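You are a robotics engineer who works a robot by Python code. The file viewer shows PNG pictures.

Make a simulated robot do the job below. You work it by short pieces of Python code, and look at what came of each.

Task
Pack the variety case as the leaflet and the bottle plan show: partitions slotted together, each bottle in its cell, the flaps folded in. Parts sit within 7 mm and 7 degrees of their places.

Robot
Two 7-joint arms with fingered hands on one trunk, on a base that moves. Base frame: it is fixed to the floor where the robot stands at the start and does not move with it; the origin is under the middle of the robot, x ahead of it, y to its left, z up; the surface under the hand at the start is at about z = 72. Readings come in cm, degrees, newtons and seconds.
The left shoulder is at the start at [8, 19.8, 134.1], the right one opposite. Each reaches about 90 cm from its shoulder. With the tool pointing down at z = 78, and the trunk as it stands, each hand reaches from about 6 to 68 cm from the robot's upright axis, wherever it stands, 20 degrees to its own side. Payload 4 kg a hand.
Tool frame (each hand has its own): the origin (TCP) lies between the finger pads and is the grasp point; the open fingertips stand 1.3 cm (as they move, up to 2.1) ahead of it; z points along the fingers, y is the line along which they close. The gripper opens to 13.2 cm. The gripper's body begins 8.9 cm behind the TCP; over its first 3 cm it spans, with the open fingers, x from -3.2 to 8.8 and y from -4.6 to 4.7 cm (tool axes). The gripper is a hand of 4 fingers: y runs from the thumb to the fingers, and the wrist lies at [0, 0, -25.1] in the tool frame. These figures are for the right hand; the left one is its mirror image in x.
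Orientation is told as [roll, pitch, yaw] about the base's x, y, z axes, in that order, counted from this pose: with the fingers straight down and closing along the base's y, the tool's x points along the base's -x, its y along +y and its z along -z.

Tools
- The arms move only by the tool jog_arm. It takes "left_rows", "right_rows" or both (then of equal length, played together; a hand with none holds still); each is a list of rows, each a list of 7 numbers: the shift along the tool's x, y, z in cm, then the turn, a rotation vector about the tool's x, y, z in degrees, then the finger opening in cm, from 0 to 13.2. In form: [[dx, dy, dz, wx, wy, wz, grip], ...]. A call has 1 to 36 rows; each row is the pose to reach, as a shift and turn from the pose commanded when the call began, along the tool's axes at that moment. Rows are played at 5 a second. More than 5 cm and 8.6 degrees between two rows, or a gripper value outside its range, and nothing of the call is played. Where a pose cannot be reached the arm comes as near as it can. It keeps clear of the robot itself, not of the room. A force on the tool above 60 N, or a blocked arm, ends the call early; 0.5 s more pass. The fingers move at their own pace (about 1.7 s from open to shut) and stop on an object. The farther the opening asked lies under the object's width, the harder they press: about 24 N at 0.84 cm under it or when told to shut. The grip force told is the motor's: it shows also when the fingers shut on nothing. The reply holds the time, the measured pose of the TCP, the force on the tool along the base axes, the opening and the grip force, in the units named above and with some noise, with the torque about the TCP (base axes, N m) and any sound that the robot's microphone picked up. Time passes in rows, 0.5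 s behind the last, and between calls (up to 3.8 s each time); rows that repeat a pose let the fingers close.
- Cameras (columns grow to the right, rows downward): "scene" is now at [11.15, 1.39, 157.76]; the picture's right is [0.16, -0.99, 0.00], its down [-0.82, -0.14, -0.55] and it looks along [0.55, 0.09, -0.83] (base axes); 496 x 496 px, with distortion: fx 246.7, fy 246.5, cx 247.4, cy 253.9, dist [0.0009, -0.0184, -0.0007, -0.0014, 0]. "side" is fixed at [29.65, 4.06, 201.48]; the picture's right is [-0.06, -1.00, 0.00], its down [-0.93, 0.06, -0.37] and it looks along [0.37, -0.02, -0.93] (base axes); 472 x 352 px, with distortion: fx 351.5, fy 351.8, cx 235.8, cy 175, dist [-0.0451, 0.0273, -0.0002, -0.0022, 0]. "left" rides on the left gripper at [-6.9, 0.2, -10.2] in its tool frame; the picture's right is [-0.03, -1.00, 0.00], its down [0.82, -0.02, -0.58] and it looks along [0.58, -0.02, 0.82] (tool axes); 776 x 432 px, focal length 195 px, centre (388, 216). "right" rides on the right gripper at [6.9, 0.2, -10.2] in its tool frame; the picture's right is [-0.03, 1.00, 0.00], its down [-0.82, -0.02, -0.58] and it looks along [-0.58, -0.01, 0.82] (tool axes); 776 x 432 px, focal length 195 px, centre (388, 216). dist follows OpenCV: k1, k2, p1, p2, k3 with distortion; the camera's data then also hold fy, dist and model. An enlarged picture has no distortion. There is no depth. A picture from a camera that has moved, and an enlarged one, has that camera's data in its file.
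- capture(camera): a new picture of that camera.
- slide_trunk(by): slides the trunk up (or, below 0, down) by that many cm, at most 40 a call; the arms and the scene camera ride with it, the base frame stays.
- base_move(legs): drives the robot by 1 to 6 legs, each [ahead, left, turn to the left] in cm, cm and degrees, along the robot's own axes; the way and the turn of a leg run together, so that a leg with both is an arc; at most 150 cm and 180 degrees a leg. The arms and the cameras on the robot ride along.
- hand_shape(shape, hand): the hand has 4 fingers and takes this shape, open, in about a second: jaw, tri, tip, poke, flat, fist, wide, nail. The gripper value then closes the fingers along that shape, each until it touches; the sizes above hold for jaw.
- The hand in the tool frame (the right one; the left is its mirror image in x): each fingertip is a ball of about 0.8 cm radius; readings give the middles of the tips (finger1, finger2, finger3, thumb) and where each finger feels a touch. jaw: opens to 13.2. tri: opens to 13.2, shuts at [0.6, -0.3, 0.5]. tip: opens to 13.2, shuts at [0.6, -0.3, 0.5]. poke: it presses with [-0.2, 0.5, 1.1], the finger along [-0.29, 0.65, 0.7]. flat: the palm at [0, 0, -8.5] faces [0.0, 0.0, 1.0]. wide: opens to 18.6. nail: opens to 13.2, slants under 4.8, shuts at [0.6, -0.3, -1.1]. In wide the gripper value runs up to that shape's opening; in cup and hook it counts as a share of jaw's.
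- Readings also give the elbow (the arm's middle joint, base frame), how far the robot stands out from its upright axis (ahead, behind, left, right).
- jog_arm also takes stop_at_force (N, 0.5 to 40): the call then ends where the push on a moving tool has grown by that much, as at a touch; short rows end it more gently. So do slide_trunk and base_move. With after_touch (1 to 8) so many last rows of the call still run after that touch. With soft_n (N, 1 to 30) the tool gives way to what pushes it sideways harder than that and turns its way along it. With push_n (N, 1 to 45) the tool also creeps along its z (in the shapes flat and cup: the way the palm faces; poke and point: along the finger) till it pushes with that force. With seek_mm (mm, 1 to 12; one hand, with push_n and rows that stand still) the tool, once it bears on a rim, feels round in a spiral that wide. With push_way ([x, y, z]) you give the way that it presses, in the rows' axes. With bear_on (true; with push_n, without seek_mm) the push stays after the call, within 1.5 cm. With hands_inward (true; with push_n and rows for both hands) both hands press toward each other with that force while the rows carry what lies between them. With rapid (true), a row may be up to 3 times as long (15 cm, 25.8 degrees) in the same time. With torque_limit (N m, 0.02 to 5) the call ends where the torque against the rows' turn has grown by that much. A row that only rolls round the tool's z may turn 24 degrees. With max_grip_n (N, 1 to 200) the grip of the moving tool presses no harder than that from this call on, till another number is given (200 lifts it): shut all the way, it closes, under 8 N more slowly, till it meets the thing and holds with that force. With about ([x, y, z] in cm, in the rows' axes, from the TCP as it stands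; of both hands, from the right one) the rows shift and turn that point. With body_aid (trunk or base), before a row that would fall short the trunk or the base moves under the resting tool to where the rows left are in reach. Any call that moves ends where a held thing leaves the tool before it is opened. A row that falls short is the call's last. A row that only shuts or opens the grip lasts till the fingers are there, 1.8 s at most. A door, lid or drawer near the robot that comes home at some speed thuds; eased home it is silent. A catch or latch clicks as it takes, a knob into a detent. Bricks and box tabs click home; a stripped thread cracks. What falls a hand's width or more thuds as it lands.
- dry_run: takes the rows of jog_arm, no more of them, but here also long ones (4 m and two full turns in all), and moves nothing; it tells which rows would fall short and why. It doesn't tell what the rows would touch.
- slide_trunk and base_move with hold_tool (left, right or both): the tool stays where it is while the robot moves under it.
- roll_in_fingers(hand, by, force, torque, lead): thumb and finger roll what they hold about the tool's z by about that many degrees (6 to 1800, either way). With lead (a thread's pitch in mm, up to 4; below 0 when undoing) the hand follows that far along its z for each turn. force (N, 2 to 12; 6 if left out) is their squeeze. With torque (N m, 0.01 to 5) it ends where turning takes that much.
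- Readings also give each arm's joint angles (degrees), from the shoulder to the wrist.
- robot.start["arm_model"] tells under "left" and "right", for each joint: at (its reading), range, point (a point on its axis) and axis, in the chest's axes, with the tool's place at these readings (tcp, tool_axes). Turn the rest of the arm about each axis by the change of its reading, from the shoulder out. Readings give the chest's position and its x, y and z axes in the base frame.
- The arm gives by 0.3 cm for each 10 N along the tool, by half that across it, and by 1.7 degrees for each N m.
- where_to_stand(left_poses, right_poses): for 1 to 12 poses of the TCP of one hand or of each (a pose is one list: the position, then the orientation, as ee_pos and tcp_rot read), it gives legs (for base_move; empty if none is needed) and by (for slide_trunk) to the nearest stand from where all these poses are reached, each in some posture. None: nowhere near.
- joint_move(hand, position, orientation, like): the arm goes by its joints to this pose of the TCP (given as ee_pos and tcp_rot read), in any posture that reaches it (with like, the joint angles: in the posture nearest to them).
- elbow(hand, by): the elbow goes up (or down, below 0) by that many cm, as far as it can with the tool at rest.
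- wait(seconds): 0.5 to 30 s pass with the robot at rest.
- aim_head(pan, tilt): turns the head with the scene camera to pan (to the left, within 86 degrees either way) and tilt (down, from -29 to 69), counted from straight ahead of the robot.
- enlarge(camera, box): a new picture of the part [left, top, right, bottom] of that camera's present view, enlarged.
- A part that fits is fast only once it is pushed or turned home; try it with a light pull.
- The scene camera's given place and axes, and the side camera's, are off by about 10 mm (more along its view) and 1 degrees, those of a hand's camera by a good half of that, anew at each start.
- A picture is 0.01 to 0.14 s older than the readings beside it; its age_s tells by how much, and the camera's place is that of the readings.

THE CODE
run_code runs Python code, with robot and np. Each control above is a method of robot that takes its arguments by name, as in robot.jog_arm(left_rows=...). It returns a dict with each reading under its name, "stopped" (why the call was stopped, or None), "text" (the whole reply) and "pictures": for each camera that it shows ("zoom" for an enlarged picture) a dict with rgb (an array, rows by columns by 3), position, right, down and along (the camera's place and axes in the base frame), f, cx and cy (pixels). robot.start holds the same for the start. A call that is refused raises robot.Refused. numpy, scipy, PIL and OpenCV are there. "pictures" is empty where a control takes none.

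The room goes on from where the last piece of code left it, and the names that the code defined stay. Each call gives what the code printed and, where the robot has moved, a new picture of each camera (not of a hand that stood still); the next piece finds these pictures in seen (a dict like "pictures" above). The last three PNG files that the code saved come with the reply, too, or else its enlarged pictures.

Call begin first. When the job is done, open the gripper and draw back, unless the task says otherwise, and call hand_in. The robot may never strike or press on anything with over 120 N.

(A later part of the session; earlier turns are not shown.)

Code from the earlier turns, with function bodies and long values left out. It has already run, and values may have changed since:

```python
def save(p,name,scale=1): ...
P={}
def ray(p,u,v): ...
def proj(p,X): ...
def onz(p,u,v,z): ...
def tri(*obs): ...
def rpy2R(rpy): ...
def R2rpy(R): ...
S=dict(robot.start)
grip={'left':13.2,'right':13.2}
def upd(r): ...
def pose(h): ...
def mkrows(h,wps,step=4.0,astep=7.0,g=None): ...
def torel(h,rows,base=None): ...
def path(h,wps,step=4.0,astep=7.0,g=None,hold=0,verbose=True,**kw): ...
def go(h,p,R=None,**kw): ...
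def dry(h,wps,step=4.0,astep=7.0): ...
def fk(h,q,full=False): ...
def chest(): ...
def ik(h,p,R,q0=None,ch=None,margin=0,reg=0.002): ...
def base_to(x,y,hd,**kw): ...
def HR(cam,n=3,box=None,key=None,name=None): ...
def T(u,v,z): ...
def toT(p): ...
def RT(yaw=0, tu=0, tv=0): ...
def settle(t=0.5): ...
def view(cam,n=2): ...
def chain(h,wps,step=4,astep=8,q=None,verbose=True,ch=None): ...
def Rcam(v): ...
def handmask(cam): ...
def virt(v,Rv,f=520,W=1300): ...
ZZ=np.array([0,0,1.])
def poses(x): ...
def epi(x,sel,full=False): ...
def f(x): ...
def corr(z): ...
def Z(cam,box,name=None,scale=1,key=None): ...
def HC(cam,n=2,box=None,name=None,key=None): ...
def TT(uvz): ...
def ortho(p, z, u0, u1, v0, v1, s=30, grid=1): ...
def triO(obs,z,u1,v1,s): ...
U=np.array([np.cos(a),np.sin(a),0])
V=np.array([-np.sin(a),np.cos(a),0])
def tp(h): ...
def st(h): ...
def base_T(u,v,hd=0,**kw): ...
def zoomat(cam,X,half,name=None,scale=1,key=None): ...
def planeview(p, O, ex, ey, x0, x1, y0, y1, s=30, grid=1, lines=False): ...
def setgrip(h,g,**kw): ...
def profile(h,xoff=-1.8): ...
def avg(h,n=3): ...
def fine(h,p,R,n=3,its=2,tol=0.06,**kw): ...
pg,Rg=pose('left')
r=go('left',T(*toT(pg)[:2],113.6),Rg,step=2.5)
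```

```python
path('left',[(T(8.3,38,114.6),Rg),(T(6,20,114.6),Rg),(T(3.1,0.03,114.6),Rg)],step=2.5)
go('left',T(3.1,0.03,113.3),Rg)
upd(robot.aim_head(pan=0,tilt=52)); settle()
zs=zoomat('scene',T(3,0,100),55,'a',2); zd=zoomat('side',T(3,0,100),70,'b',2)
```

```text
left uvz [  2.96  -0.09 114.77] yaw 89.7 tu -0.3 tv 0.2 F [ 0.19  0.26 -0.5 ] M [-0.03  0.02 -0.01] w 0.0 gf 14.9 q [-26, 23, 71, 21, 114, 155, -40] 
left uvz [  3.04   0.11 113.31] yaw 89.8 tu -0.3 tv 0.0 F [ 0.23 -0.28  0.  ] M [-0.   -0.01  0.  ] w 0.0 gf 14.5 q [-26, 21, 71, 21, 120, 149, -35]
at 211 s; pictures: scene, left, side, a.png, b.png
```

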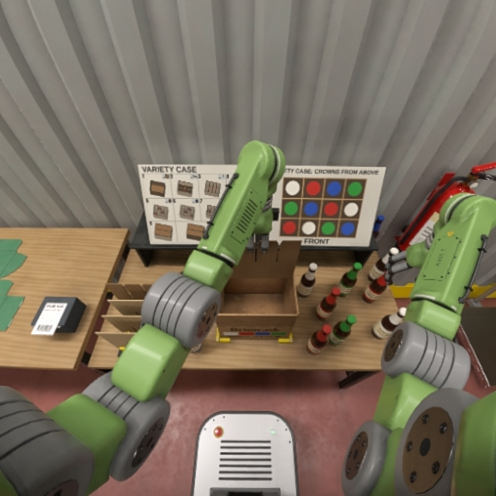

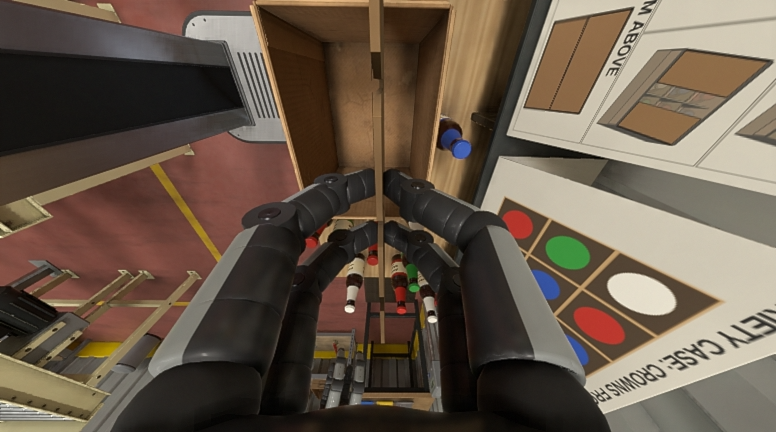

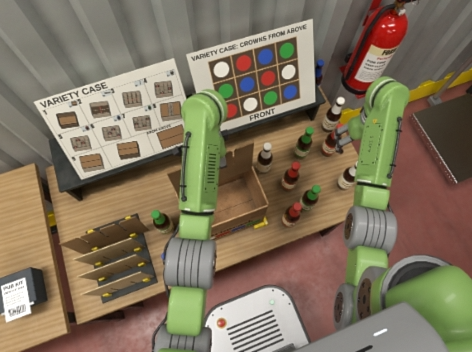

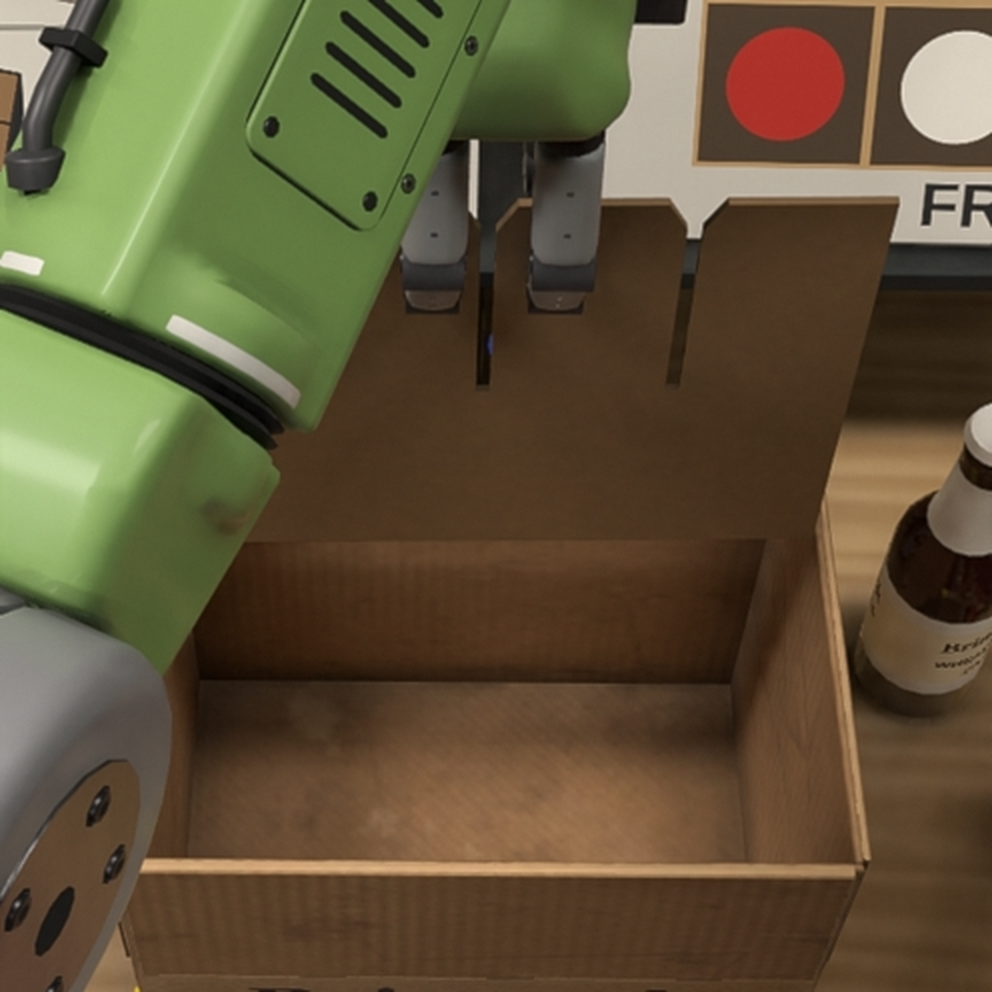

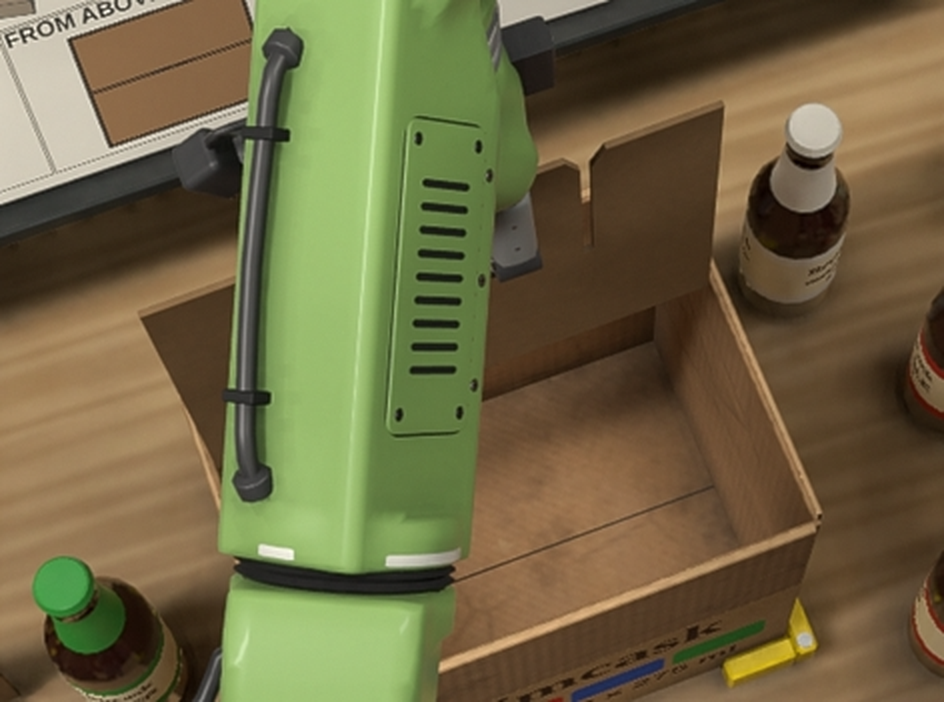

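```python
def triT(*obs):
    X,res=tri(*obs); return toT(X),res
print('bot R',triT(('a',817,539),('b',709,287)))
print('top R',triT(('a',898,203),('b',723,106)))
print('case FR',triT(('a',854,863),('b',812,519)))
print('floor BR',triT(('a',731,685),('b',654,341)))
zs=zoomat('scene',T(3,-12.4,96),12,'a',1.5); zd=zoomat('side',T(3,-12.4,96),14,'b',1.5)
```

```text
bot R (array([  2.66, -12.22,  97.06]), [0.09, 0.09])
top R (array([  3.08, -12.  , 115.69]), [0.01, 0.01])
case FR (array([ -9.38, -12.48,  95.88]), [0.01, 0.01])
floor BR (array([  9.25, -12.53,  73.09]), [0.01, 0.01])
at 211 s; pictures: a.png, b.png
```

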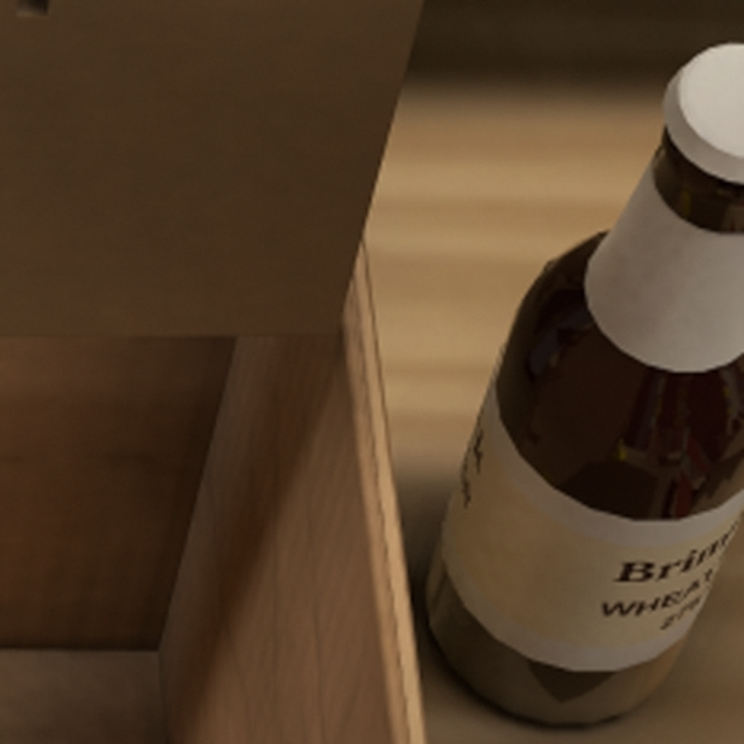

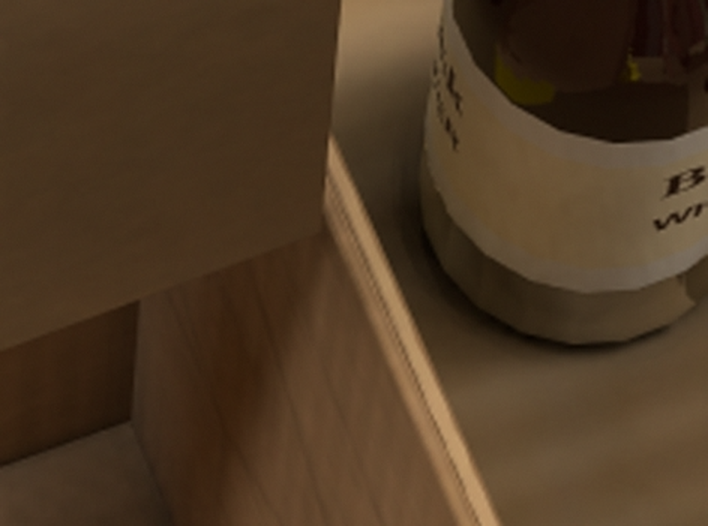

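```python
def rel(h,d=(0,0,0),rot=(0,0,0),n=None,step=1.0,g=None,hold=0,about=None,verbose=True,astep=6,**kw):
    # shift d and rotation vector rot (deg) in table axes, from the commanded pose
    p,R=pose(h); Rt=np.stack([U,V,ZZ],1); dd=R.T@Rt@np.array(d,float); rr=R.T@Rt@np.array(rot,float)
    if n is None: n=max(1,int(np.ceil(max(np.linalg.norm(dd)/step,np.linalg.norm(rr)/astep)-1e-6)))
    gg=grip[h] if g is None else g
    rows=[[*map(float,dd*i/n),*map(float,rr*i/n),float(gg)] for i in range(1,n+1)]; rows+=[rows[-1]]*hold
    if about is not None: kw['about']=[float(a) for a in R.T@(np.array(about)-p)]
    r=upd(robot.jog_arm(**{h+'_rows':rows},**kw)); grip[h]=gg
    if verbose: st(h)
    extra(r); return r
def extra(r):
    t=[l for l in r['text'].split('\n') if l.strip() and not any(l.startswith(k) for k in ('left_','right_','chest','stands','head pan','robot x','trunk travel','clock','left joints','right joints'))]
    if t: print('   >>',' | '.join(t))
rel('left',(0.1,-0.28,0),(0.5,-0.3,0))
r=rel('left',(0,0,-3),step=0.3,stop_at_force=2)
zs=zoomat('scene',T(3,-8,96),30,'a',1.5)
```

```text
left uvz [  3.36  -0.15 113.21] yaw 89.7 tu 0.2 tv 0.7 F [-1.    0.84  0.  ] M [-0.03  0.02  0.  ] w 0.0 gf 15.4 q [-26, 22, 70, 21, 119, 148, -35] 
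left uvz [  3.34  -0.18 110.28] yaw 89.7 tu 0.2 tv 0.7 F [ 0.26 -0.5  -0.4 ] M [-0.03  0.02  0.03] w 0.01 gf 14.7 q [-26, 20, 65, 26, 122, 144, -32]
at 214 s; pictures: scene, left, side, a.png
```

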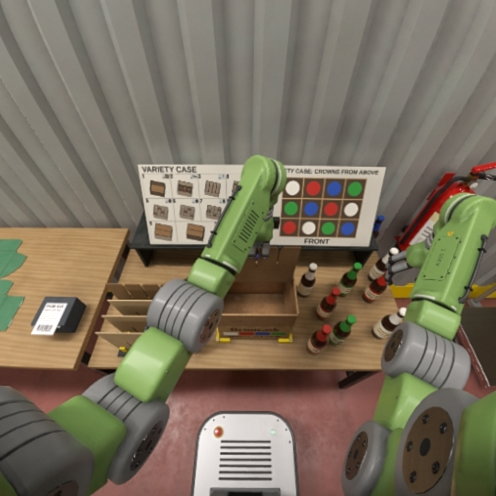

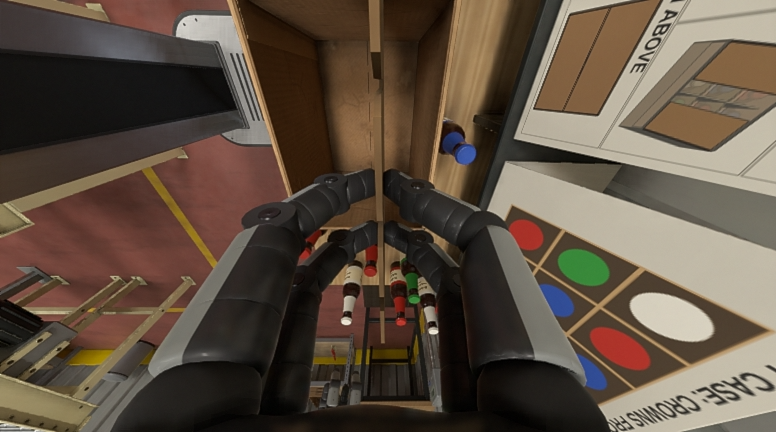

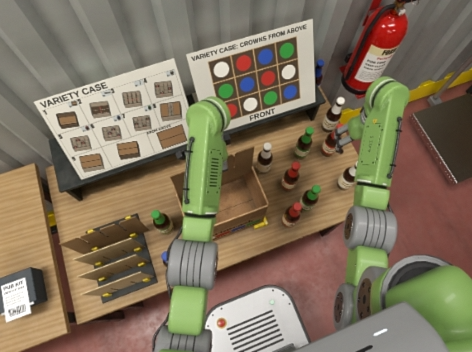

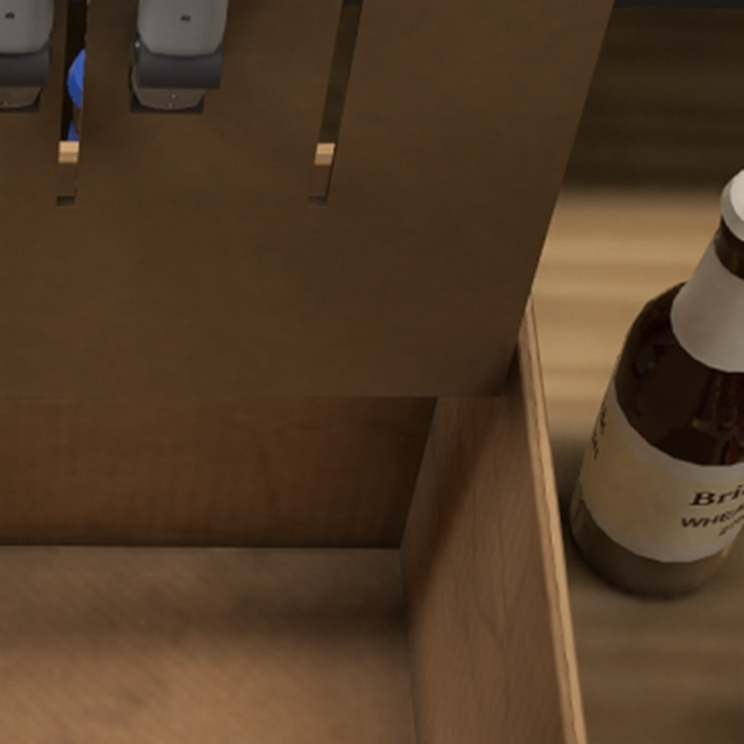

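```python
r=rel('left',(-0.15,0,-19.7),step=0.7,stop_at_force=3)
settle(); st('left')
z=HC('left',3,box=[260,0,518,284],name='a')
save(ortho('a',72.9,-10,10,-13,13,35,1),'b.png')
```

```text
left uvz [ 3.24 -0.07 90.64] yaw 89.7 tu 0.2 tv 0.7 F [ 0.23 -0.28 -0.4 ] M [0.01 0.03 0.  ] w 0.01 gf 15.3 q [-26, 21, 33, 36, 144, 110, -10] 
left uvz [ 3.24 -0.07 90.67] yaw 89.7 tu 0.2 tv 0.7 F [-0.04  0.54 -0.1 ] M [-0.    0.02  0.  ] w 0.01 gf 15.3 q [-26, 21, 33, 36, 144, 110, -10]
at 223 s; pictures: scene, left, side, a.png, b.png
```

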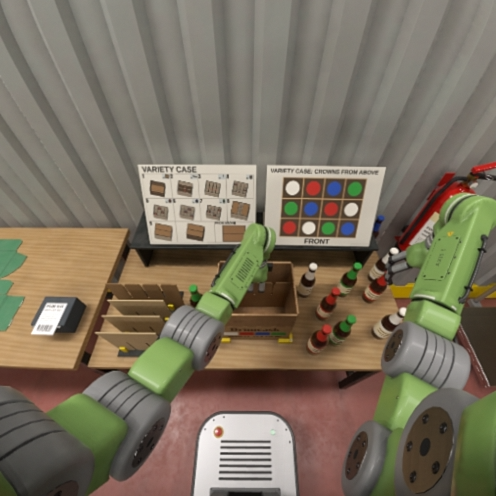

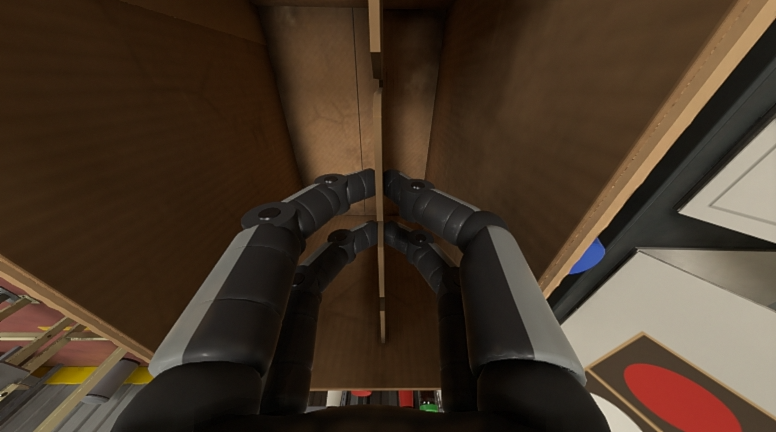

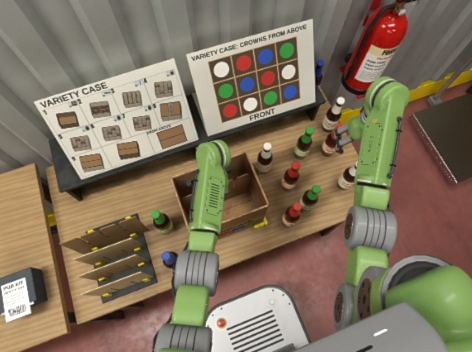

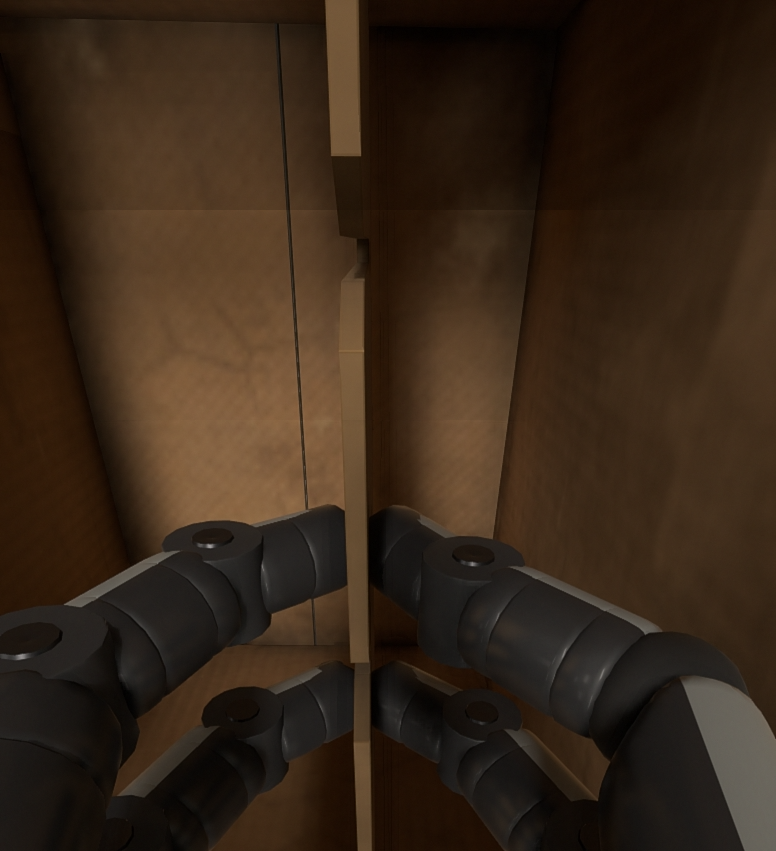

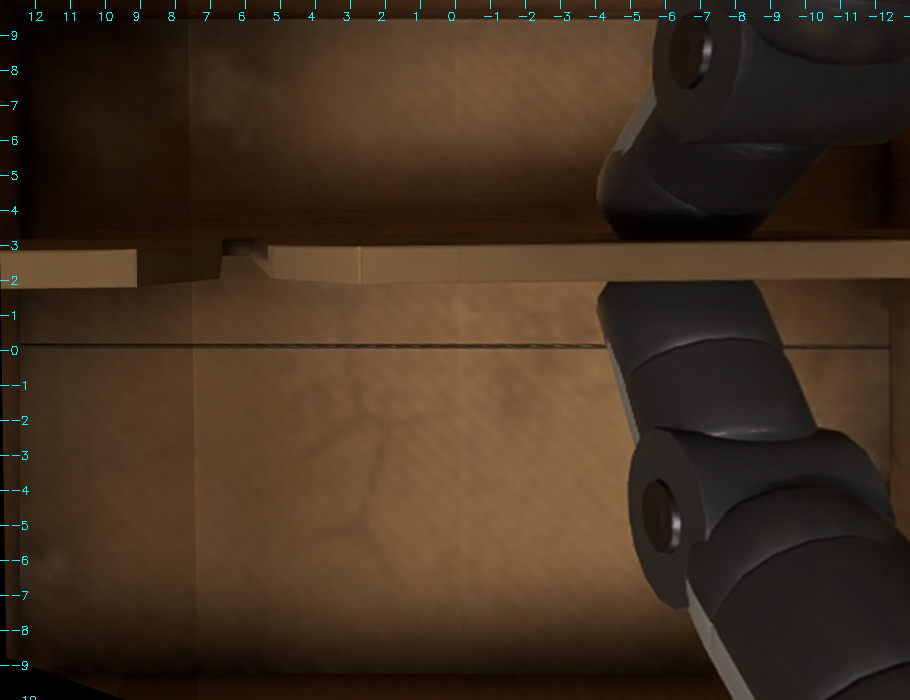

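```python
def gam(im,g=0.5): return (255*(im/255.)**g).astype(np.uint8)
print('cam',toT(P['a']['position']))
z=Z('left',[340,0,440,56],key='z1'); z=Z('left',[340,100,440,156],key='z2')
a1=ortho('z1',73.6,1,5,6,13,120,0.5); a2=ortho('z2',73.6,1,5,-3,4,120,0.5); a3=ortho('z1',92.8,1,5,5,12,120,0.5); a4=ortho('z2',92.8,1,5,2,9,120,0.5)
save(gam(np.vstack([np.hstack([a1,a2]),np.hstack([a3,a4])]),0.45),'a.png')
```

```text
cam [  3.55   6.45 100.5 ]
at 223 s; pictures: a.png
```

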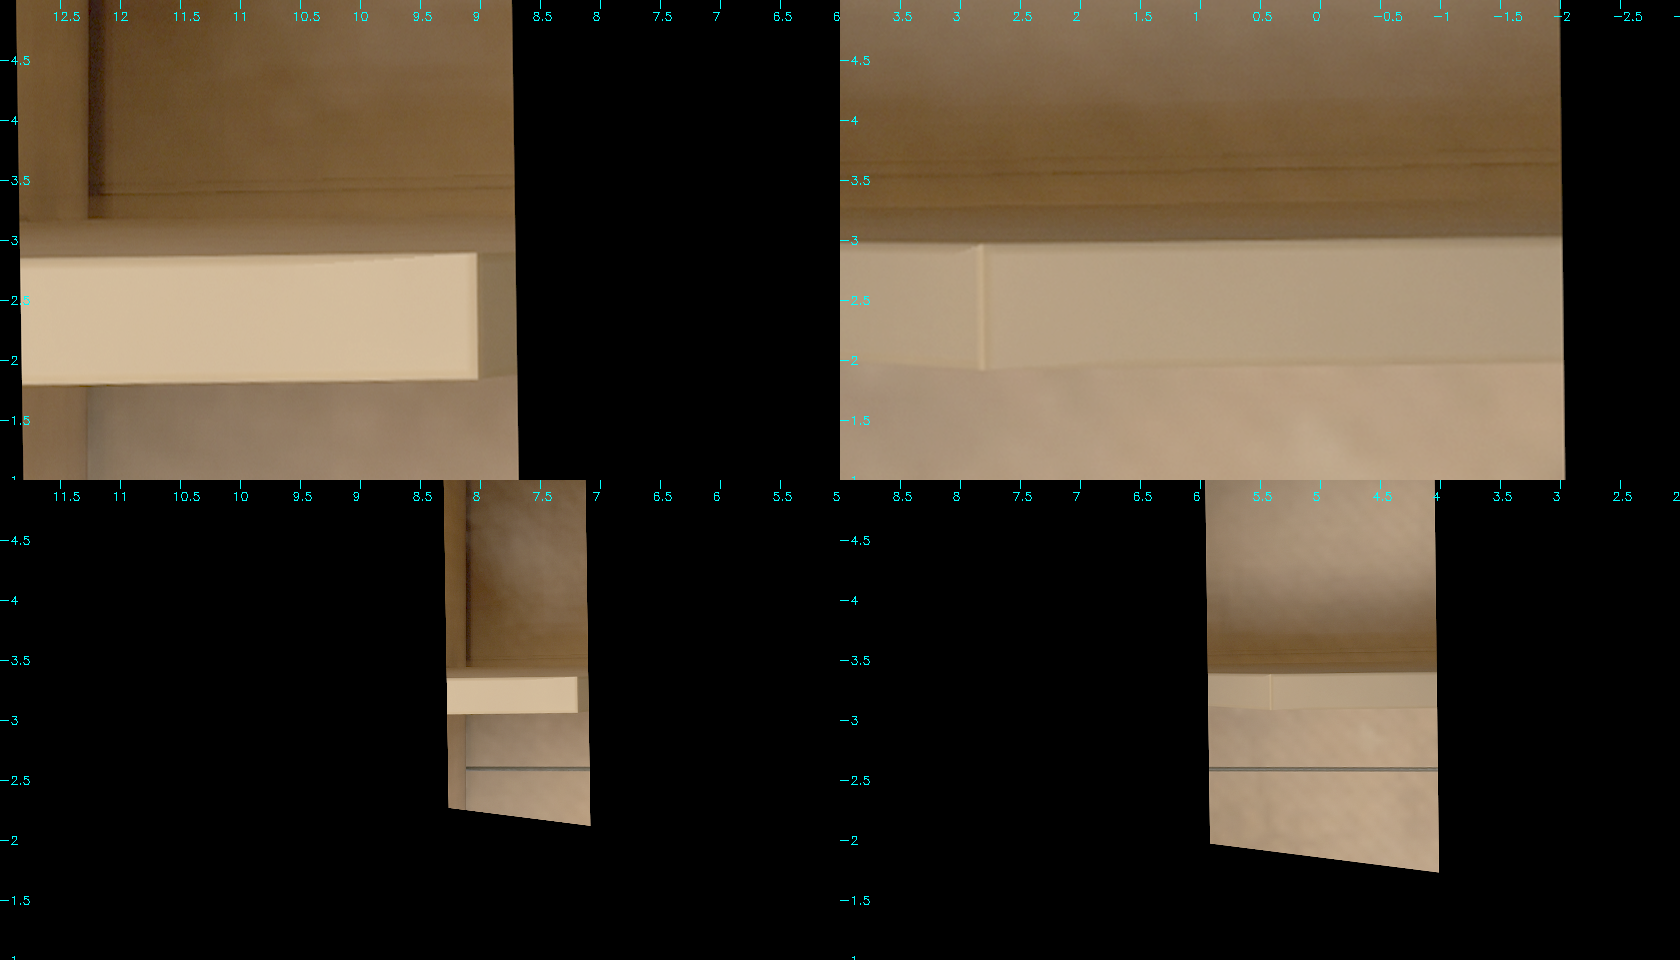

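```python
rel('left',(-0.04,0,0),(0,-0.48,-0.72),hold=1)
r=rel('left',(0,0,-1.6),step=0.1,stop_at_force=2)
settle(); st('left')
def chk(ub,cam='left',ztop=91.9):
    z=Z(cam,[340,0,440,56],key='z1'); z=Z(cam,[340,100,440,156],key='z2'); print('cam',toT(z['position']))
    a1=ortho('z1',72.9,ub-4,ub+2,6,13,100,0.5); a2=ortho('z2',72.9,ub-4,ub+2,-3,4,100,0.5); a3=ortho('z1',ztop,ub-1,ub+1,5,12,100,0.5); a4=ortho('z2',ztop,ub-1,ub+1,2,9,100,0.5)
    save(gam(np.vstack([np.hstack([a1,a2]),np.hstack([a3,a4])]),0.45),'a.png')
chk(3.2)
```

```text
left uvz [ 3.19 -0.07 90.59] yaw 88.8 tu 0.6 tv 0.5 F [ 0.06  1.87 -0.6 ] M [ 0.    0.   -0.01] w 0.01 gf 15.1 q [-26, 20, 34, 37, 144, 110, -11] 
left uvz [ 3.21 -0.16 89.37] yaw 88.8 tu 0.6 tv 0.5 F [-0.1   0.03 -0.4 ] M [-0.06  0.02  0.04] w 0.02 gf 15.3 q [-26, 22, 31, 36, 145, 108, -9] stopped in row 15 (left hand): the force on the tool changed by as much as was asked; the commanded pose now lies on the row's line, as far along as the tool got
   >> stopped in row 15 (left hand): the force on the tool changed by as much as was asked; the commanded pose now lies on the row's line, as far along as the tool got
left uvz [ 3.21 -0.16 89.38] yaw 88.8 tu 0.6 tv 0.5 F [0.21 0.35 0.3 ] M [-0.04 -0.02 -0.02] w 0.02 gf 15.5 q [-26, 22, 31, 36, 145, 107, -9] 
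cam [ 3.61  6.25 99.39]
at 228 s; pictures: scene, left, side, a.png
```

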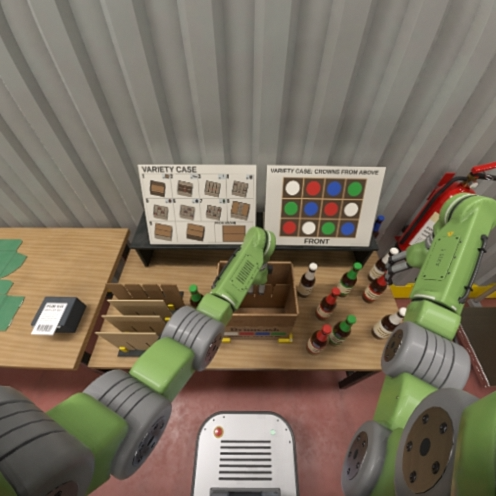

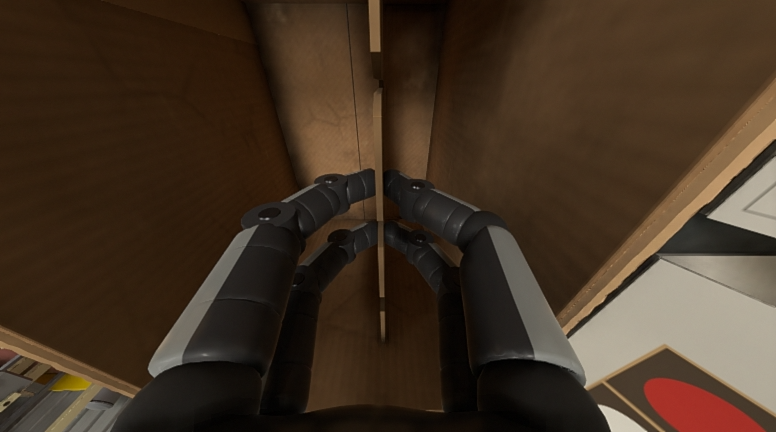

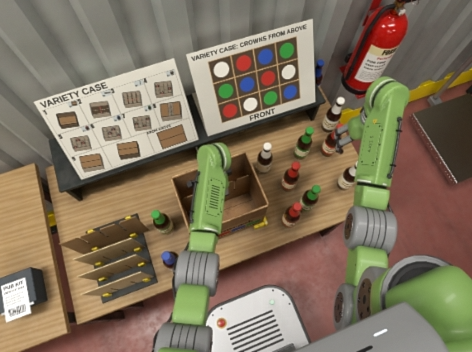

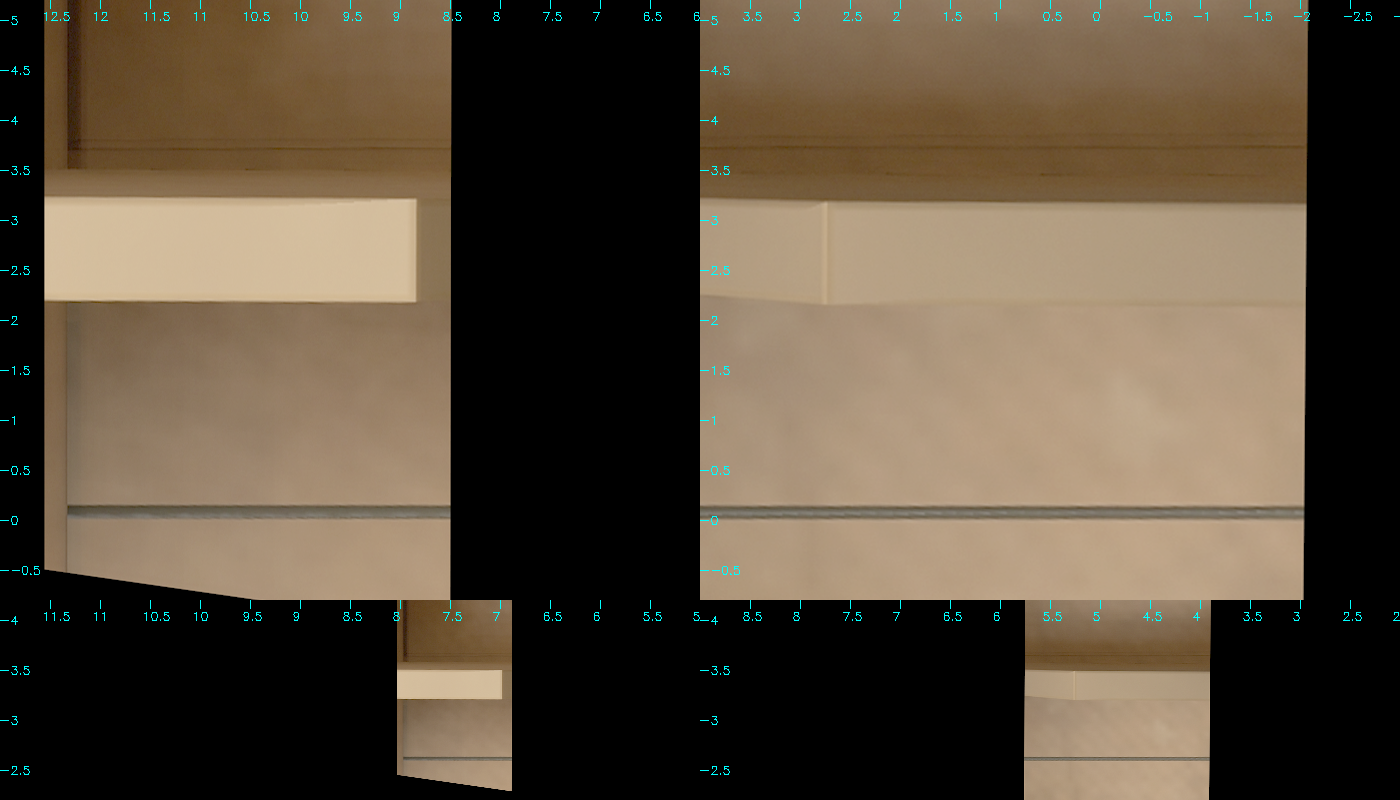

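```python
r=rel('left',(0,0,0),n=6,push_n=4); print(S.get('left_mean force'))
settle(); st('left'); print(S.get('left_mean force'))
chk(3.2)
```

```text
left uvz [ 3.35  0.   89.45] yaw 88.8 tu 0.6 tv 0.5 F [-0.12  1.61  3.2 ] M [-0.02 -0.    0.  ] w 0.02 gf 14.8 q [-26, 22, 31, 36, 145, 107, -9] 
[-0.17, 0.69, 2.9]
left uvz [ 3.35  0.   89.45] yaw 88.8 tu 0.6 tv 0.5 F [-0.35  0.21  3.1 ] M [-0.01  0.06  0.01] w 0.02 gf 15.1 q [-26, 22, 31, 36, 145, 107, -9] 
[-0.25, 0.74, 3.51]
cam [ 3.66  6.33 99.21]
at 229 s; pictures: scene, side, a.png
```

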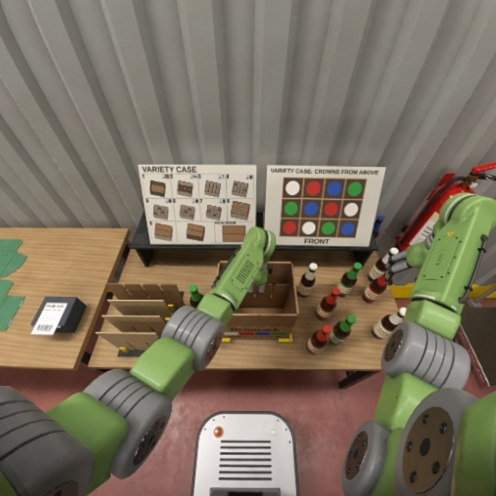

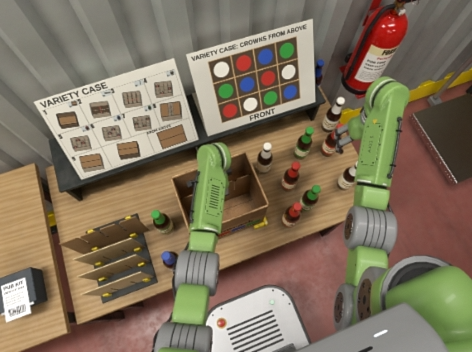

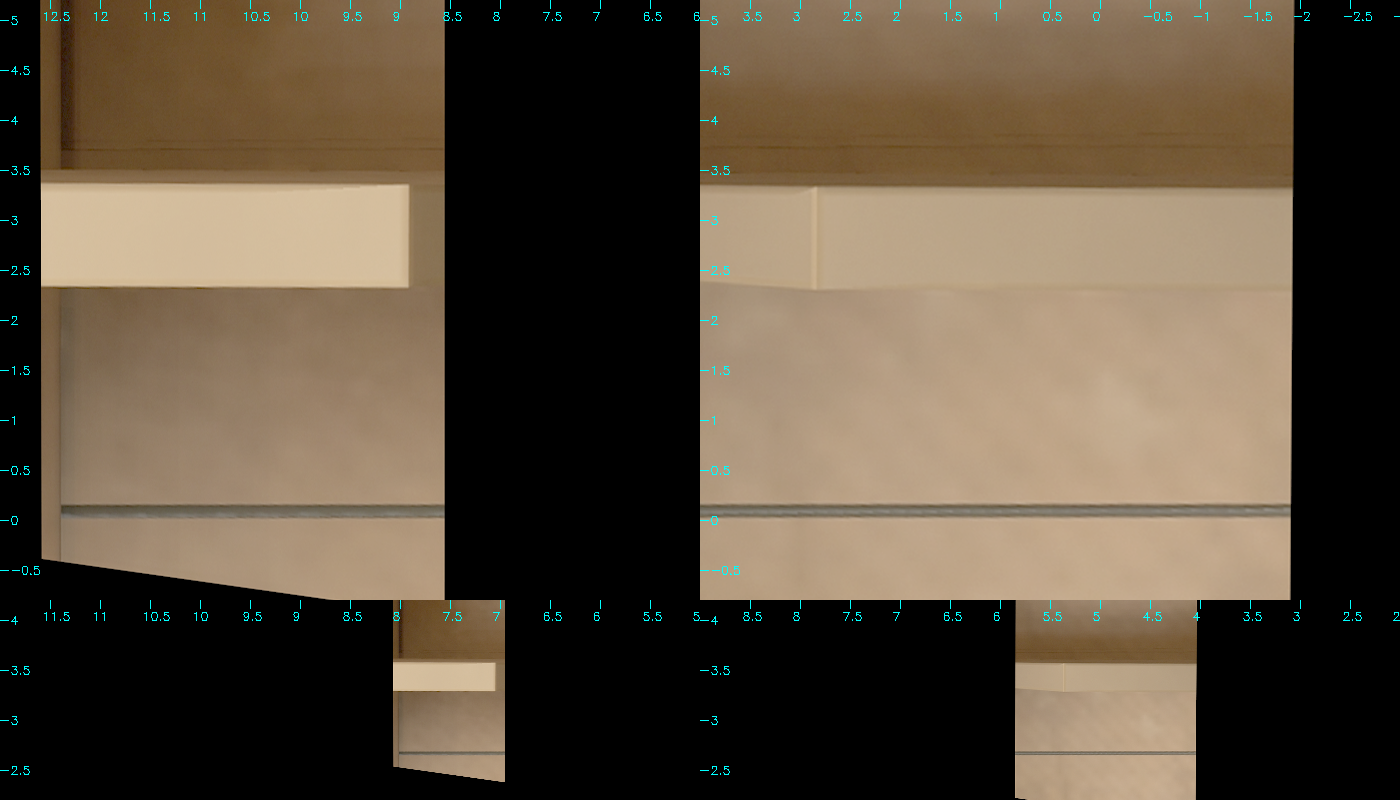

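```python
rel('left',(-0.08,0,0.06),hold=2)
setgrip('left',0.5); settle(1.0); st('left')
setgrip('left',1.0); settle(2.0); st('left')
setgrip('left',1.8); settle(2.0); st('left')
chk(3.2)
```

```text
left uvz [ 3.31 -0.01 89.45] yaw 88.8 tu 0.7 tv 0.5 F [0.11 0.7  3.2 ] M [0.01 0.03 0.04] w 0.02 gf 15.9 q [-26, 22, 31, 36, 145, 107, -9] 
left uvz [ 3.24 -0.   89.13] yaw 88.8 tu 0.6 tv 0.5 F [-0.04  0.54 -0.8 ] M [ 0.04 -0.02  0.01] w 0.61 gf 0.1 q [-26, 22, 31, 36, 145, 107, -9] 
left uvz [ 3.24 -0.   89.14] yaw 88.8 tu 0.6 tv 0.5 F [ 0.94  0.33 -0.1 ] M [0.02 0.02 0.  ] w 1.07 gf 0.0 q [-26, 22, 31, 36, 145, 107, -9] 
left uvz [ 3.24 -0.   89.14] yaw 88.8 tu 0.6 tv 0.5 F [ 0.13 -0.25  0.1 ] M [ 0.03 -0.02 -0.01] w 1.87 gf 0.1 q [-26, 22, 31, 36, 145, 107, -9] 
cam [ 3.56  6.35 99.01]
at 238 s; pictures: scene, left, side, a.png
```

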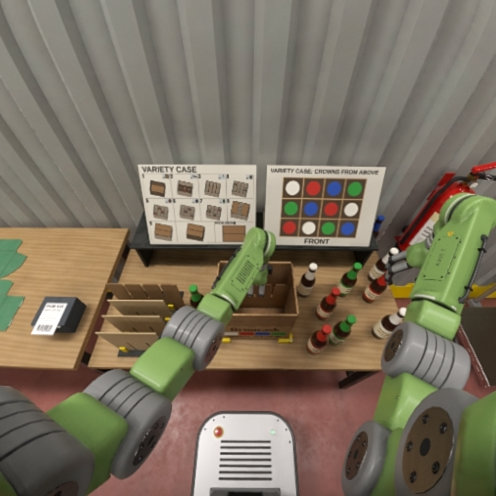

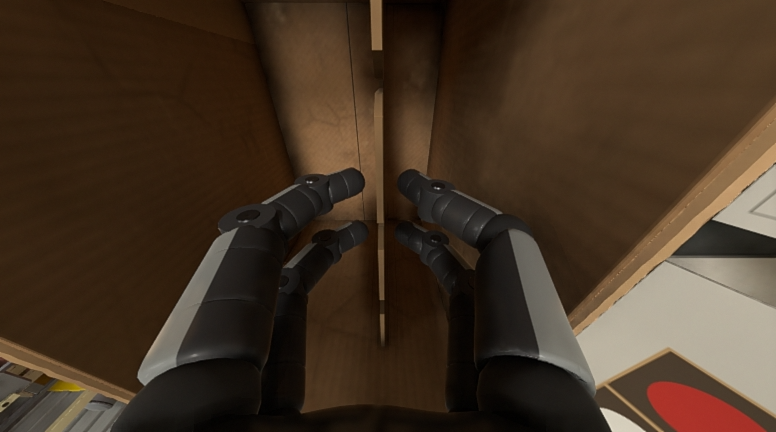

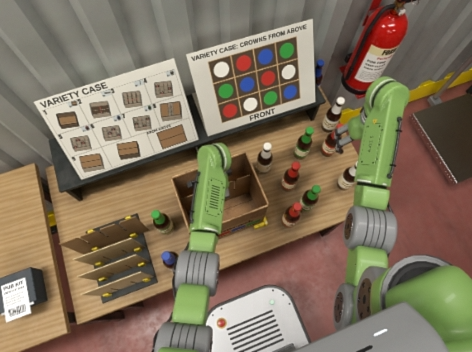

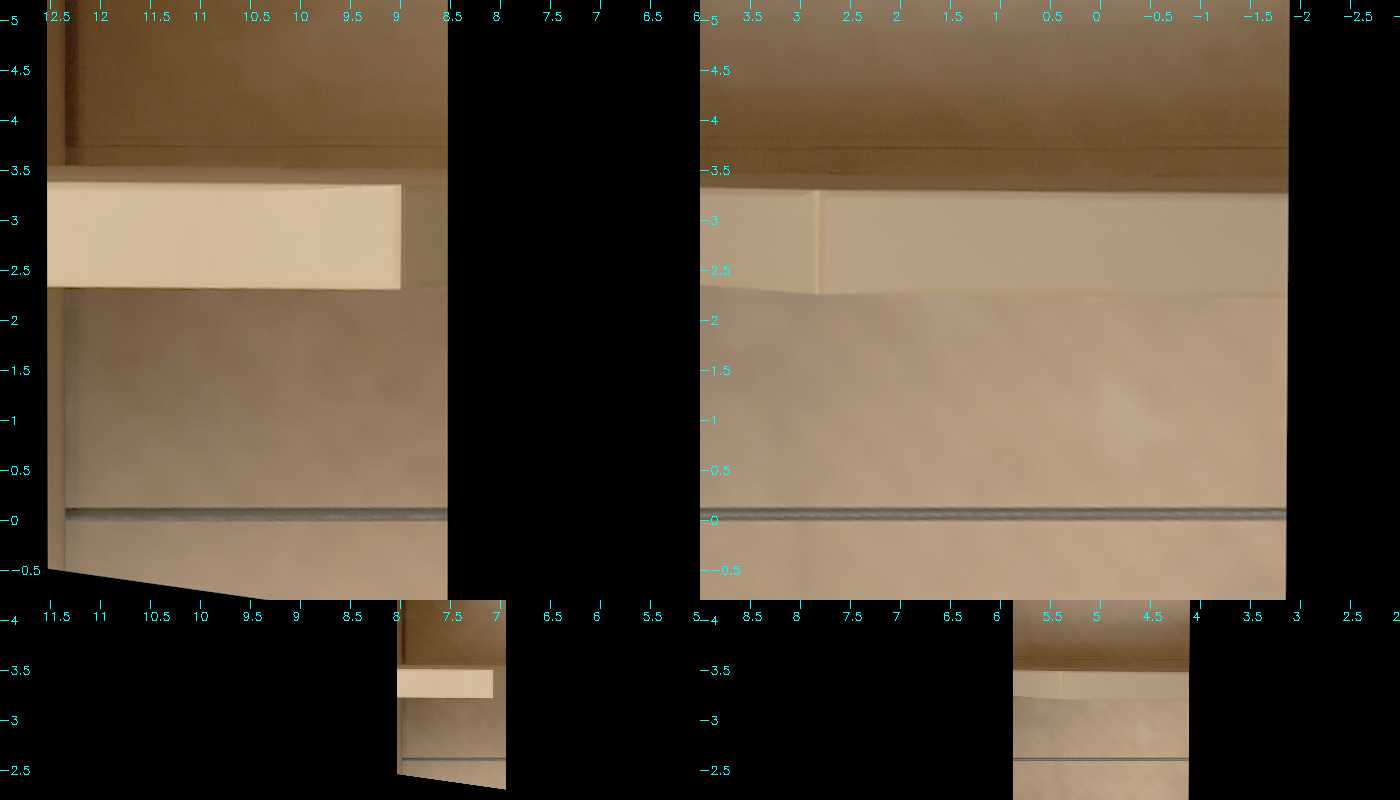

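```python
rel('left',(0,0,6),step=1); rel('left',(0,0,9),step=2.5)
path('left',[(T(3,20,106),RT(89.2,0.3,0.5)),(T(3,39.9,102),RT(89.2,0.3,0.5))])
base_T(-54.5,3)
wps=[(T(2.95,39.9,95),RT(90)),(T(2.95,39.95,89.8),RT(90)),(T(2.95,39.95,114.6),RT(90)),(T(2,20,114.6),RT(90)),(T(-3.14,0,114.6),RT(90)),(T(-3.14,0,89.5),RT(90))]
print(dry('left',wps))
go('left',T(2.9,39.9,94.5),RT(89.2,0.3,0.5),g=2.0,hold=1); go('left',T(2.9,39.9,94),RT(89.2,0.3,0.5),hold=1)
def edgeview(u,v,ztop=91.85,name='a',cam='left'):
    z=HC(cam,3,box=[260,0,518,284],key='e'); p,R=pose(cam)
    print('cam',toT(z['position']),'tcp',toT(p))
    save(gam(ortho('e',ztop,u-2.5,u+2.5,v-13,v+13,55,1),0.7),name+'.png')
edgeview(2.95,39.9)
```

```text
left uvz [ 3.32 -0.09 95.36] yaw 88.8 tu 0.6 tv 0.5 F [-0.16  0.16 -0.5 ] M [-0.01  0.    0.02] w 1.87 gf 0.2 q [-26, 18, 41, 38, 139, 119, -16] 
left uvz [  3.42  -0.16 104.3 ] yaw 88.8 tu 0.6 tv 0.6 F [-0.67  0.21 -1.  ] M [ 0.01  0.03 -0.01] w 1.87 gf 0.1 q [-26, 18, 55, 35, 128, 136, -26] 
left uvz [  2.95  40.   102.06] yaw 89.1 tu 0.3 tv 0.6 F [ 1.08 -0.23  0.2 ] M [ 0.02  0.   -0.01] w 1.87 gf 0.1 q [20, 7, 64, 32, 133, 130, -68] 
base [12.59, -6.42, 17.3] chest [12.81, -6.62, 141.88] None
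  base in T [-54.06   2.93 142.02] None
every row is in reach
left fingertips at the last pose, as now bent (base frame): [[60.3, 7.1, 89.1], [61.5, 3.7, 89.1], [64.7, 4.6, 89.1], [63.6, 8.1, 89.1]]
left uvz [ 2.55 39.94 94.45] yaw 89.1 tu 0.3 tv 0.7 F [-0.49  0.78  0.1 ] M [-0.01 -0.02  0.  ] w 2.09 gf 0.1 q [19, 15, 47, 32, 142, 115, -58] 
left uvz [ 2.97 39.9  94.07] yaw 89.1 tu 0.2 tv 0.1 F [-1.33  0.1  -0.6 ] M [-0.01 -0.03 -0.02] w 2.09 gf 0.1 q [19, 16, 46, 32, 142, 114, -58] 
cam [  3.28  46.33 104.  ] tcp [ 2.97 39.9  94.07]
at 250 s; pictures: scene, right, left, side, a.png
```

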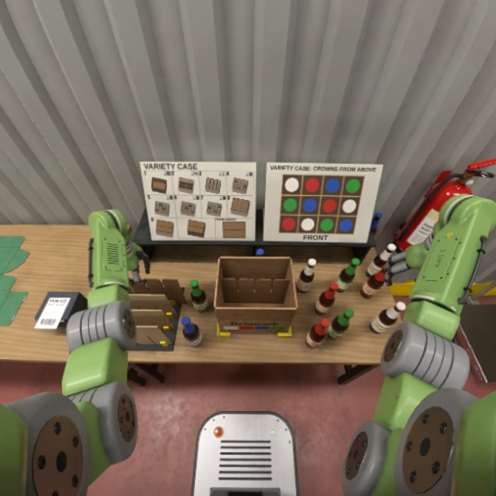

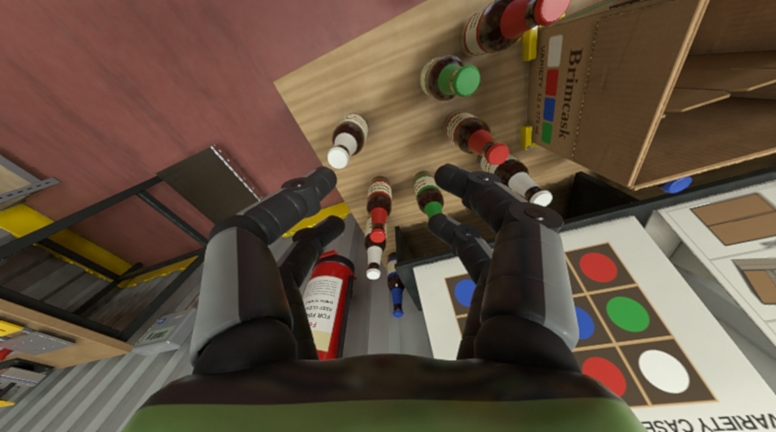

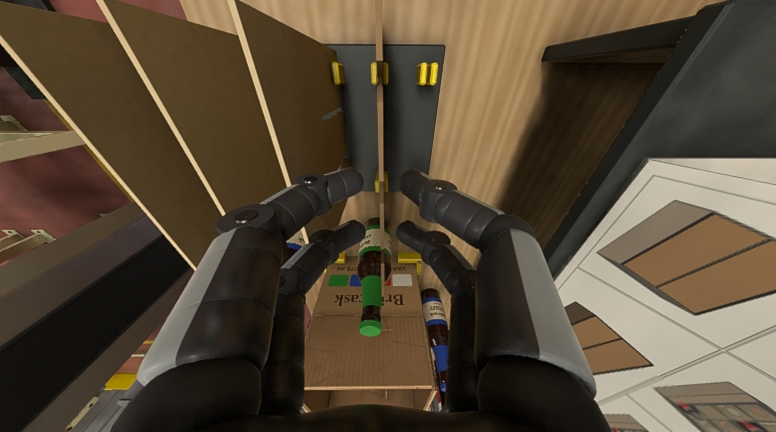

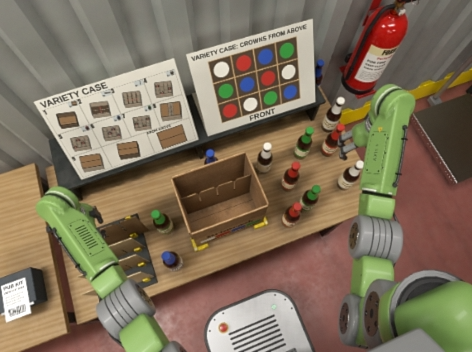

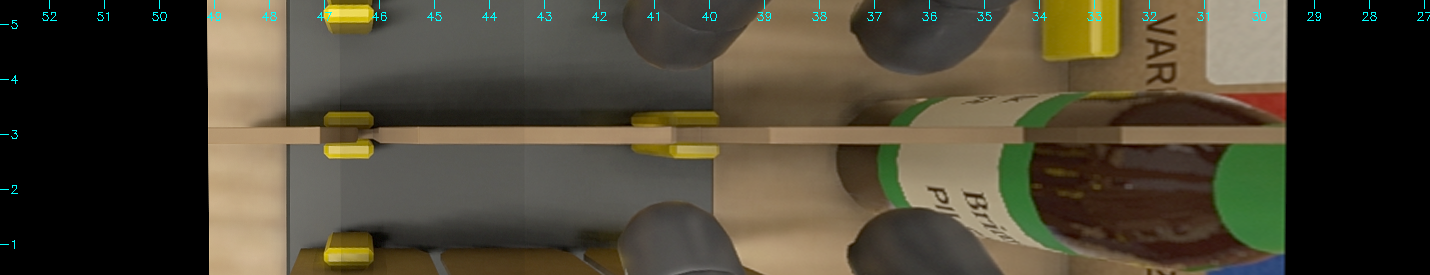

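```python
rel('left',(0,0,-4.2),(0.3,0,0),step=1,stop_at_force=4)
setgrip('left',0.0); settle(); st('left'); pg,Rg=pose('left')
rel('left',(0,0,6),step=1,stop_at_force=8)
r=go('left',T(*toT(pg)[:2],114.6),Rg,step=2.5)
path('left',[(T(2,20,114.6),Rg),(T(-3.14,0.0,114.6),Rg)],step=2.5)
go('left',T(-3.14,0.0,113.0),Rg); settle()
zs=zoomat('scene',T(-3,-5,103),42,'a',2); zd=zoomat('side',T(-3,0,102),62,'b',2)
```

```text
left uvz [ 3.1  39.97 89.88] yaw 89.2 tu 0.0 tv 0.6 F [ 0.46  0.8  -0.2 ] M [ 0.02  0.03 -0.01] w 2.09 gf 0.1 q [19, 20, 38, 31, 146, 106, -53] 
left uvz [ 3.09 39.97 89.86] yaw 89.2 tu 0.0 tv 0.6 F [ 0.22  0.04 -0.7 ] M [-0.    0.02  0.08] w 0.0 gf 15.0 q [19, 20, 38, 31, 146, 106, -53] 
left uvz [ 2.88 39.96 95.86] yaw 89.1 tu 0.1 tv 0.6 F [0.25 0.13 0.6 ] M [ 0.02 -0.03  0.  ] w 0.0 gf 14.9 q [19, 15, 48, 32, 140, 118, -60] 
left uvz [  3.02  39.95 114.78] yaw 89.1 tu 0.1 tv 0.6 F [-0.57 -0.14  0.6 ] M [0.03 0.01 0.  ] w 0.0 gf 14.9 q [19, 21, 74, 18, 120, 148, -80] 
left uvz [ -2.86   0.01 114.81] yaw 89.6 tu 0.2 tv 0.4 F [ 0.33  0.73 -0.2 ] M [0.01 0.02 0.  ] w 0.0 gf 15.0 q [-28, 10, 80, 26, 113, 156, -40] 
left uvz [ -3.05  -0.01 112.95] yaw 89.1 tu -0.1 tv 1.0 F [ 0.5   0.26 -0.6 ] M [-0.   -0.01  0.  ] w 0.0 gf 15.0 q [-28, 8, 78, 27, 116, 151, -36]
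at 265 s; pictures: scene, left, side, a.png, b.png
```

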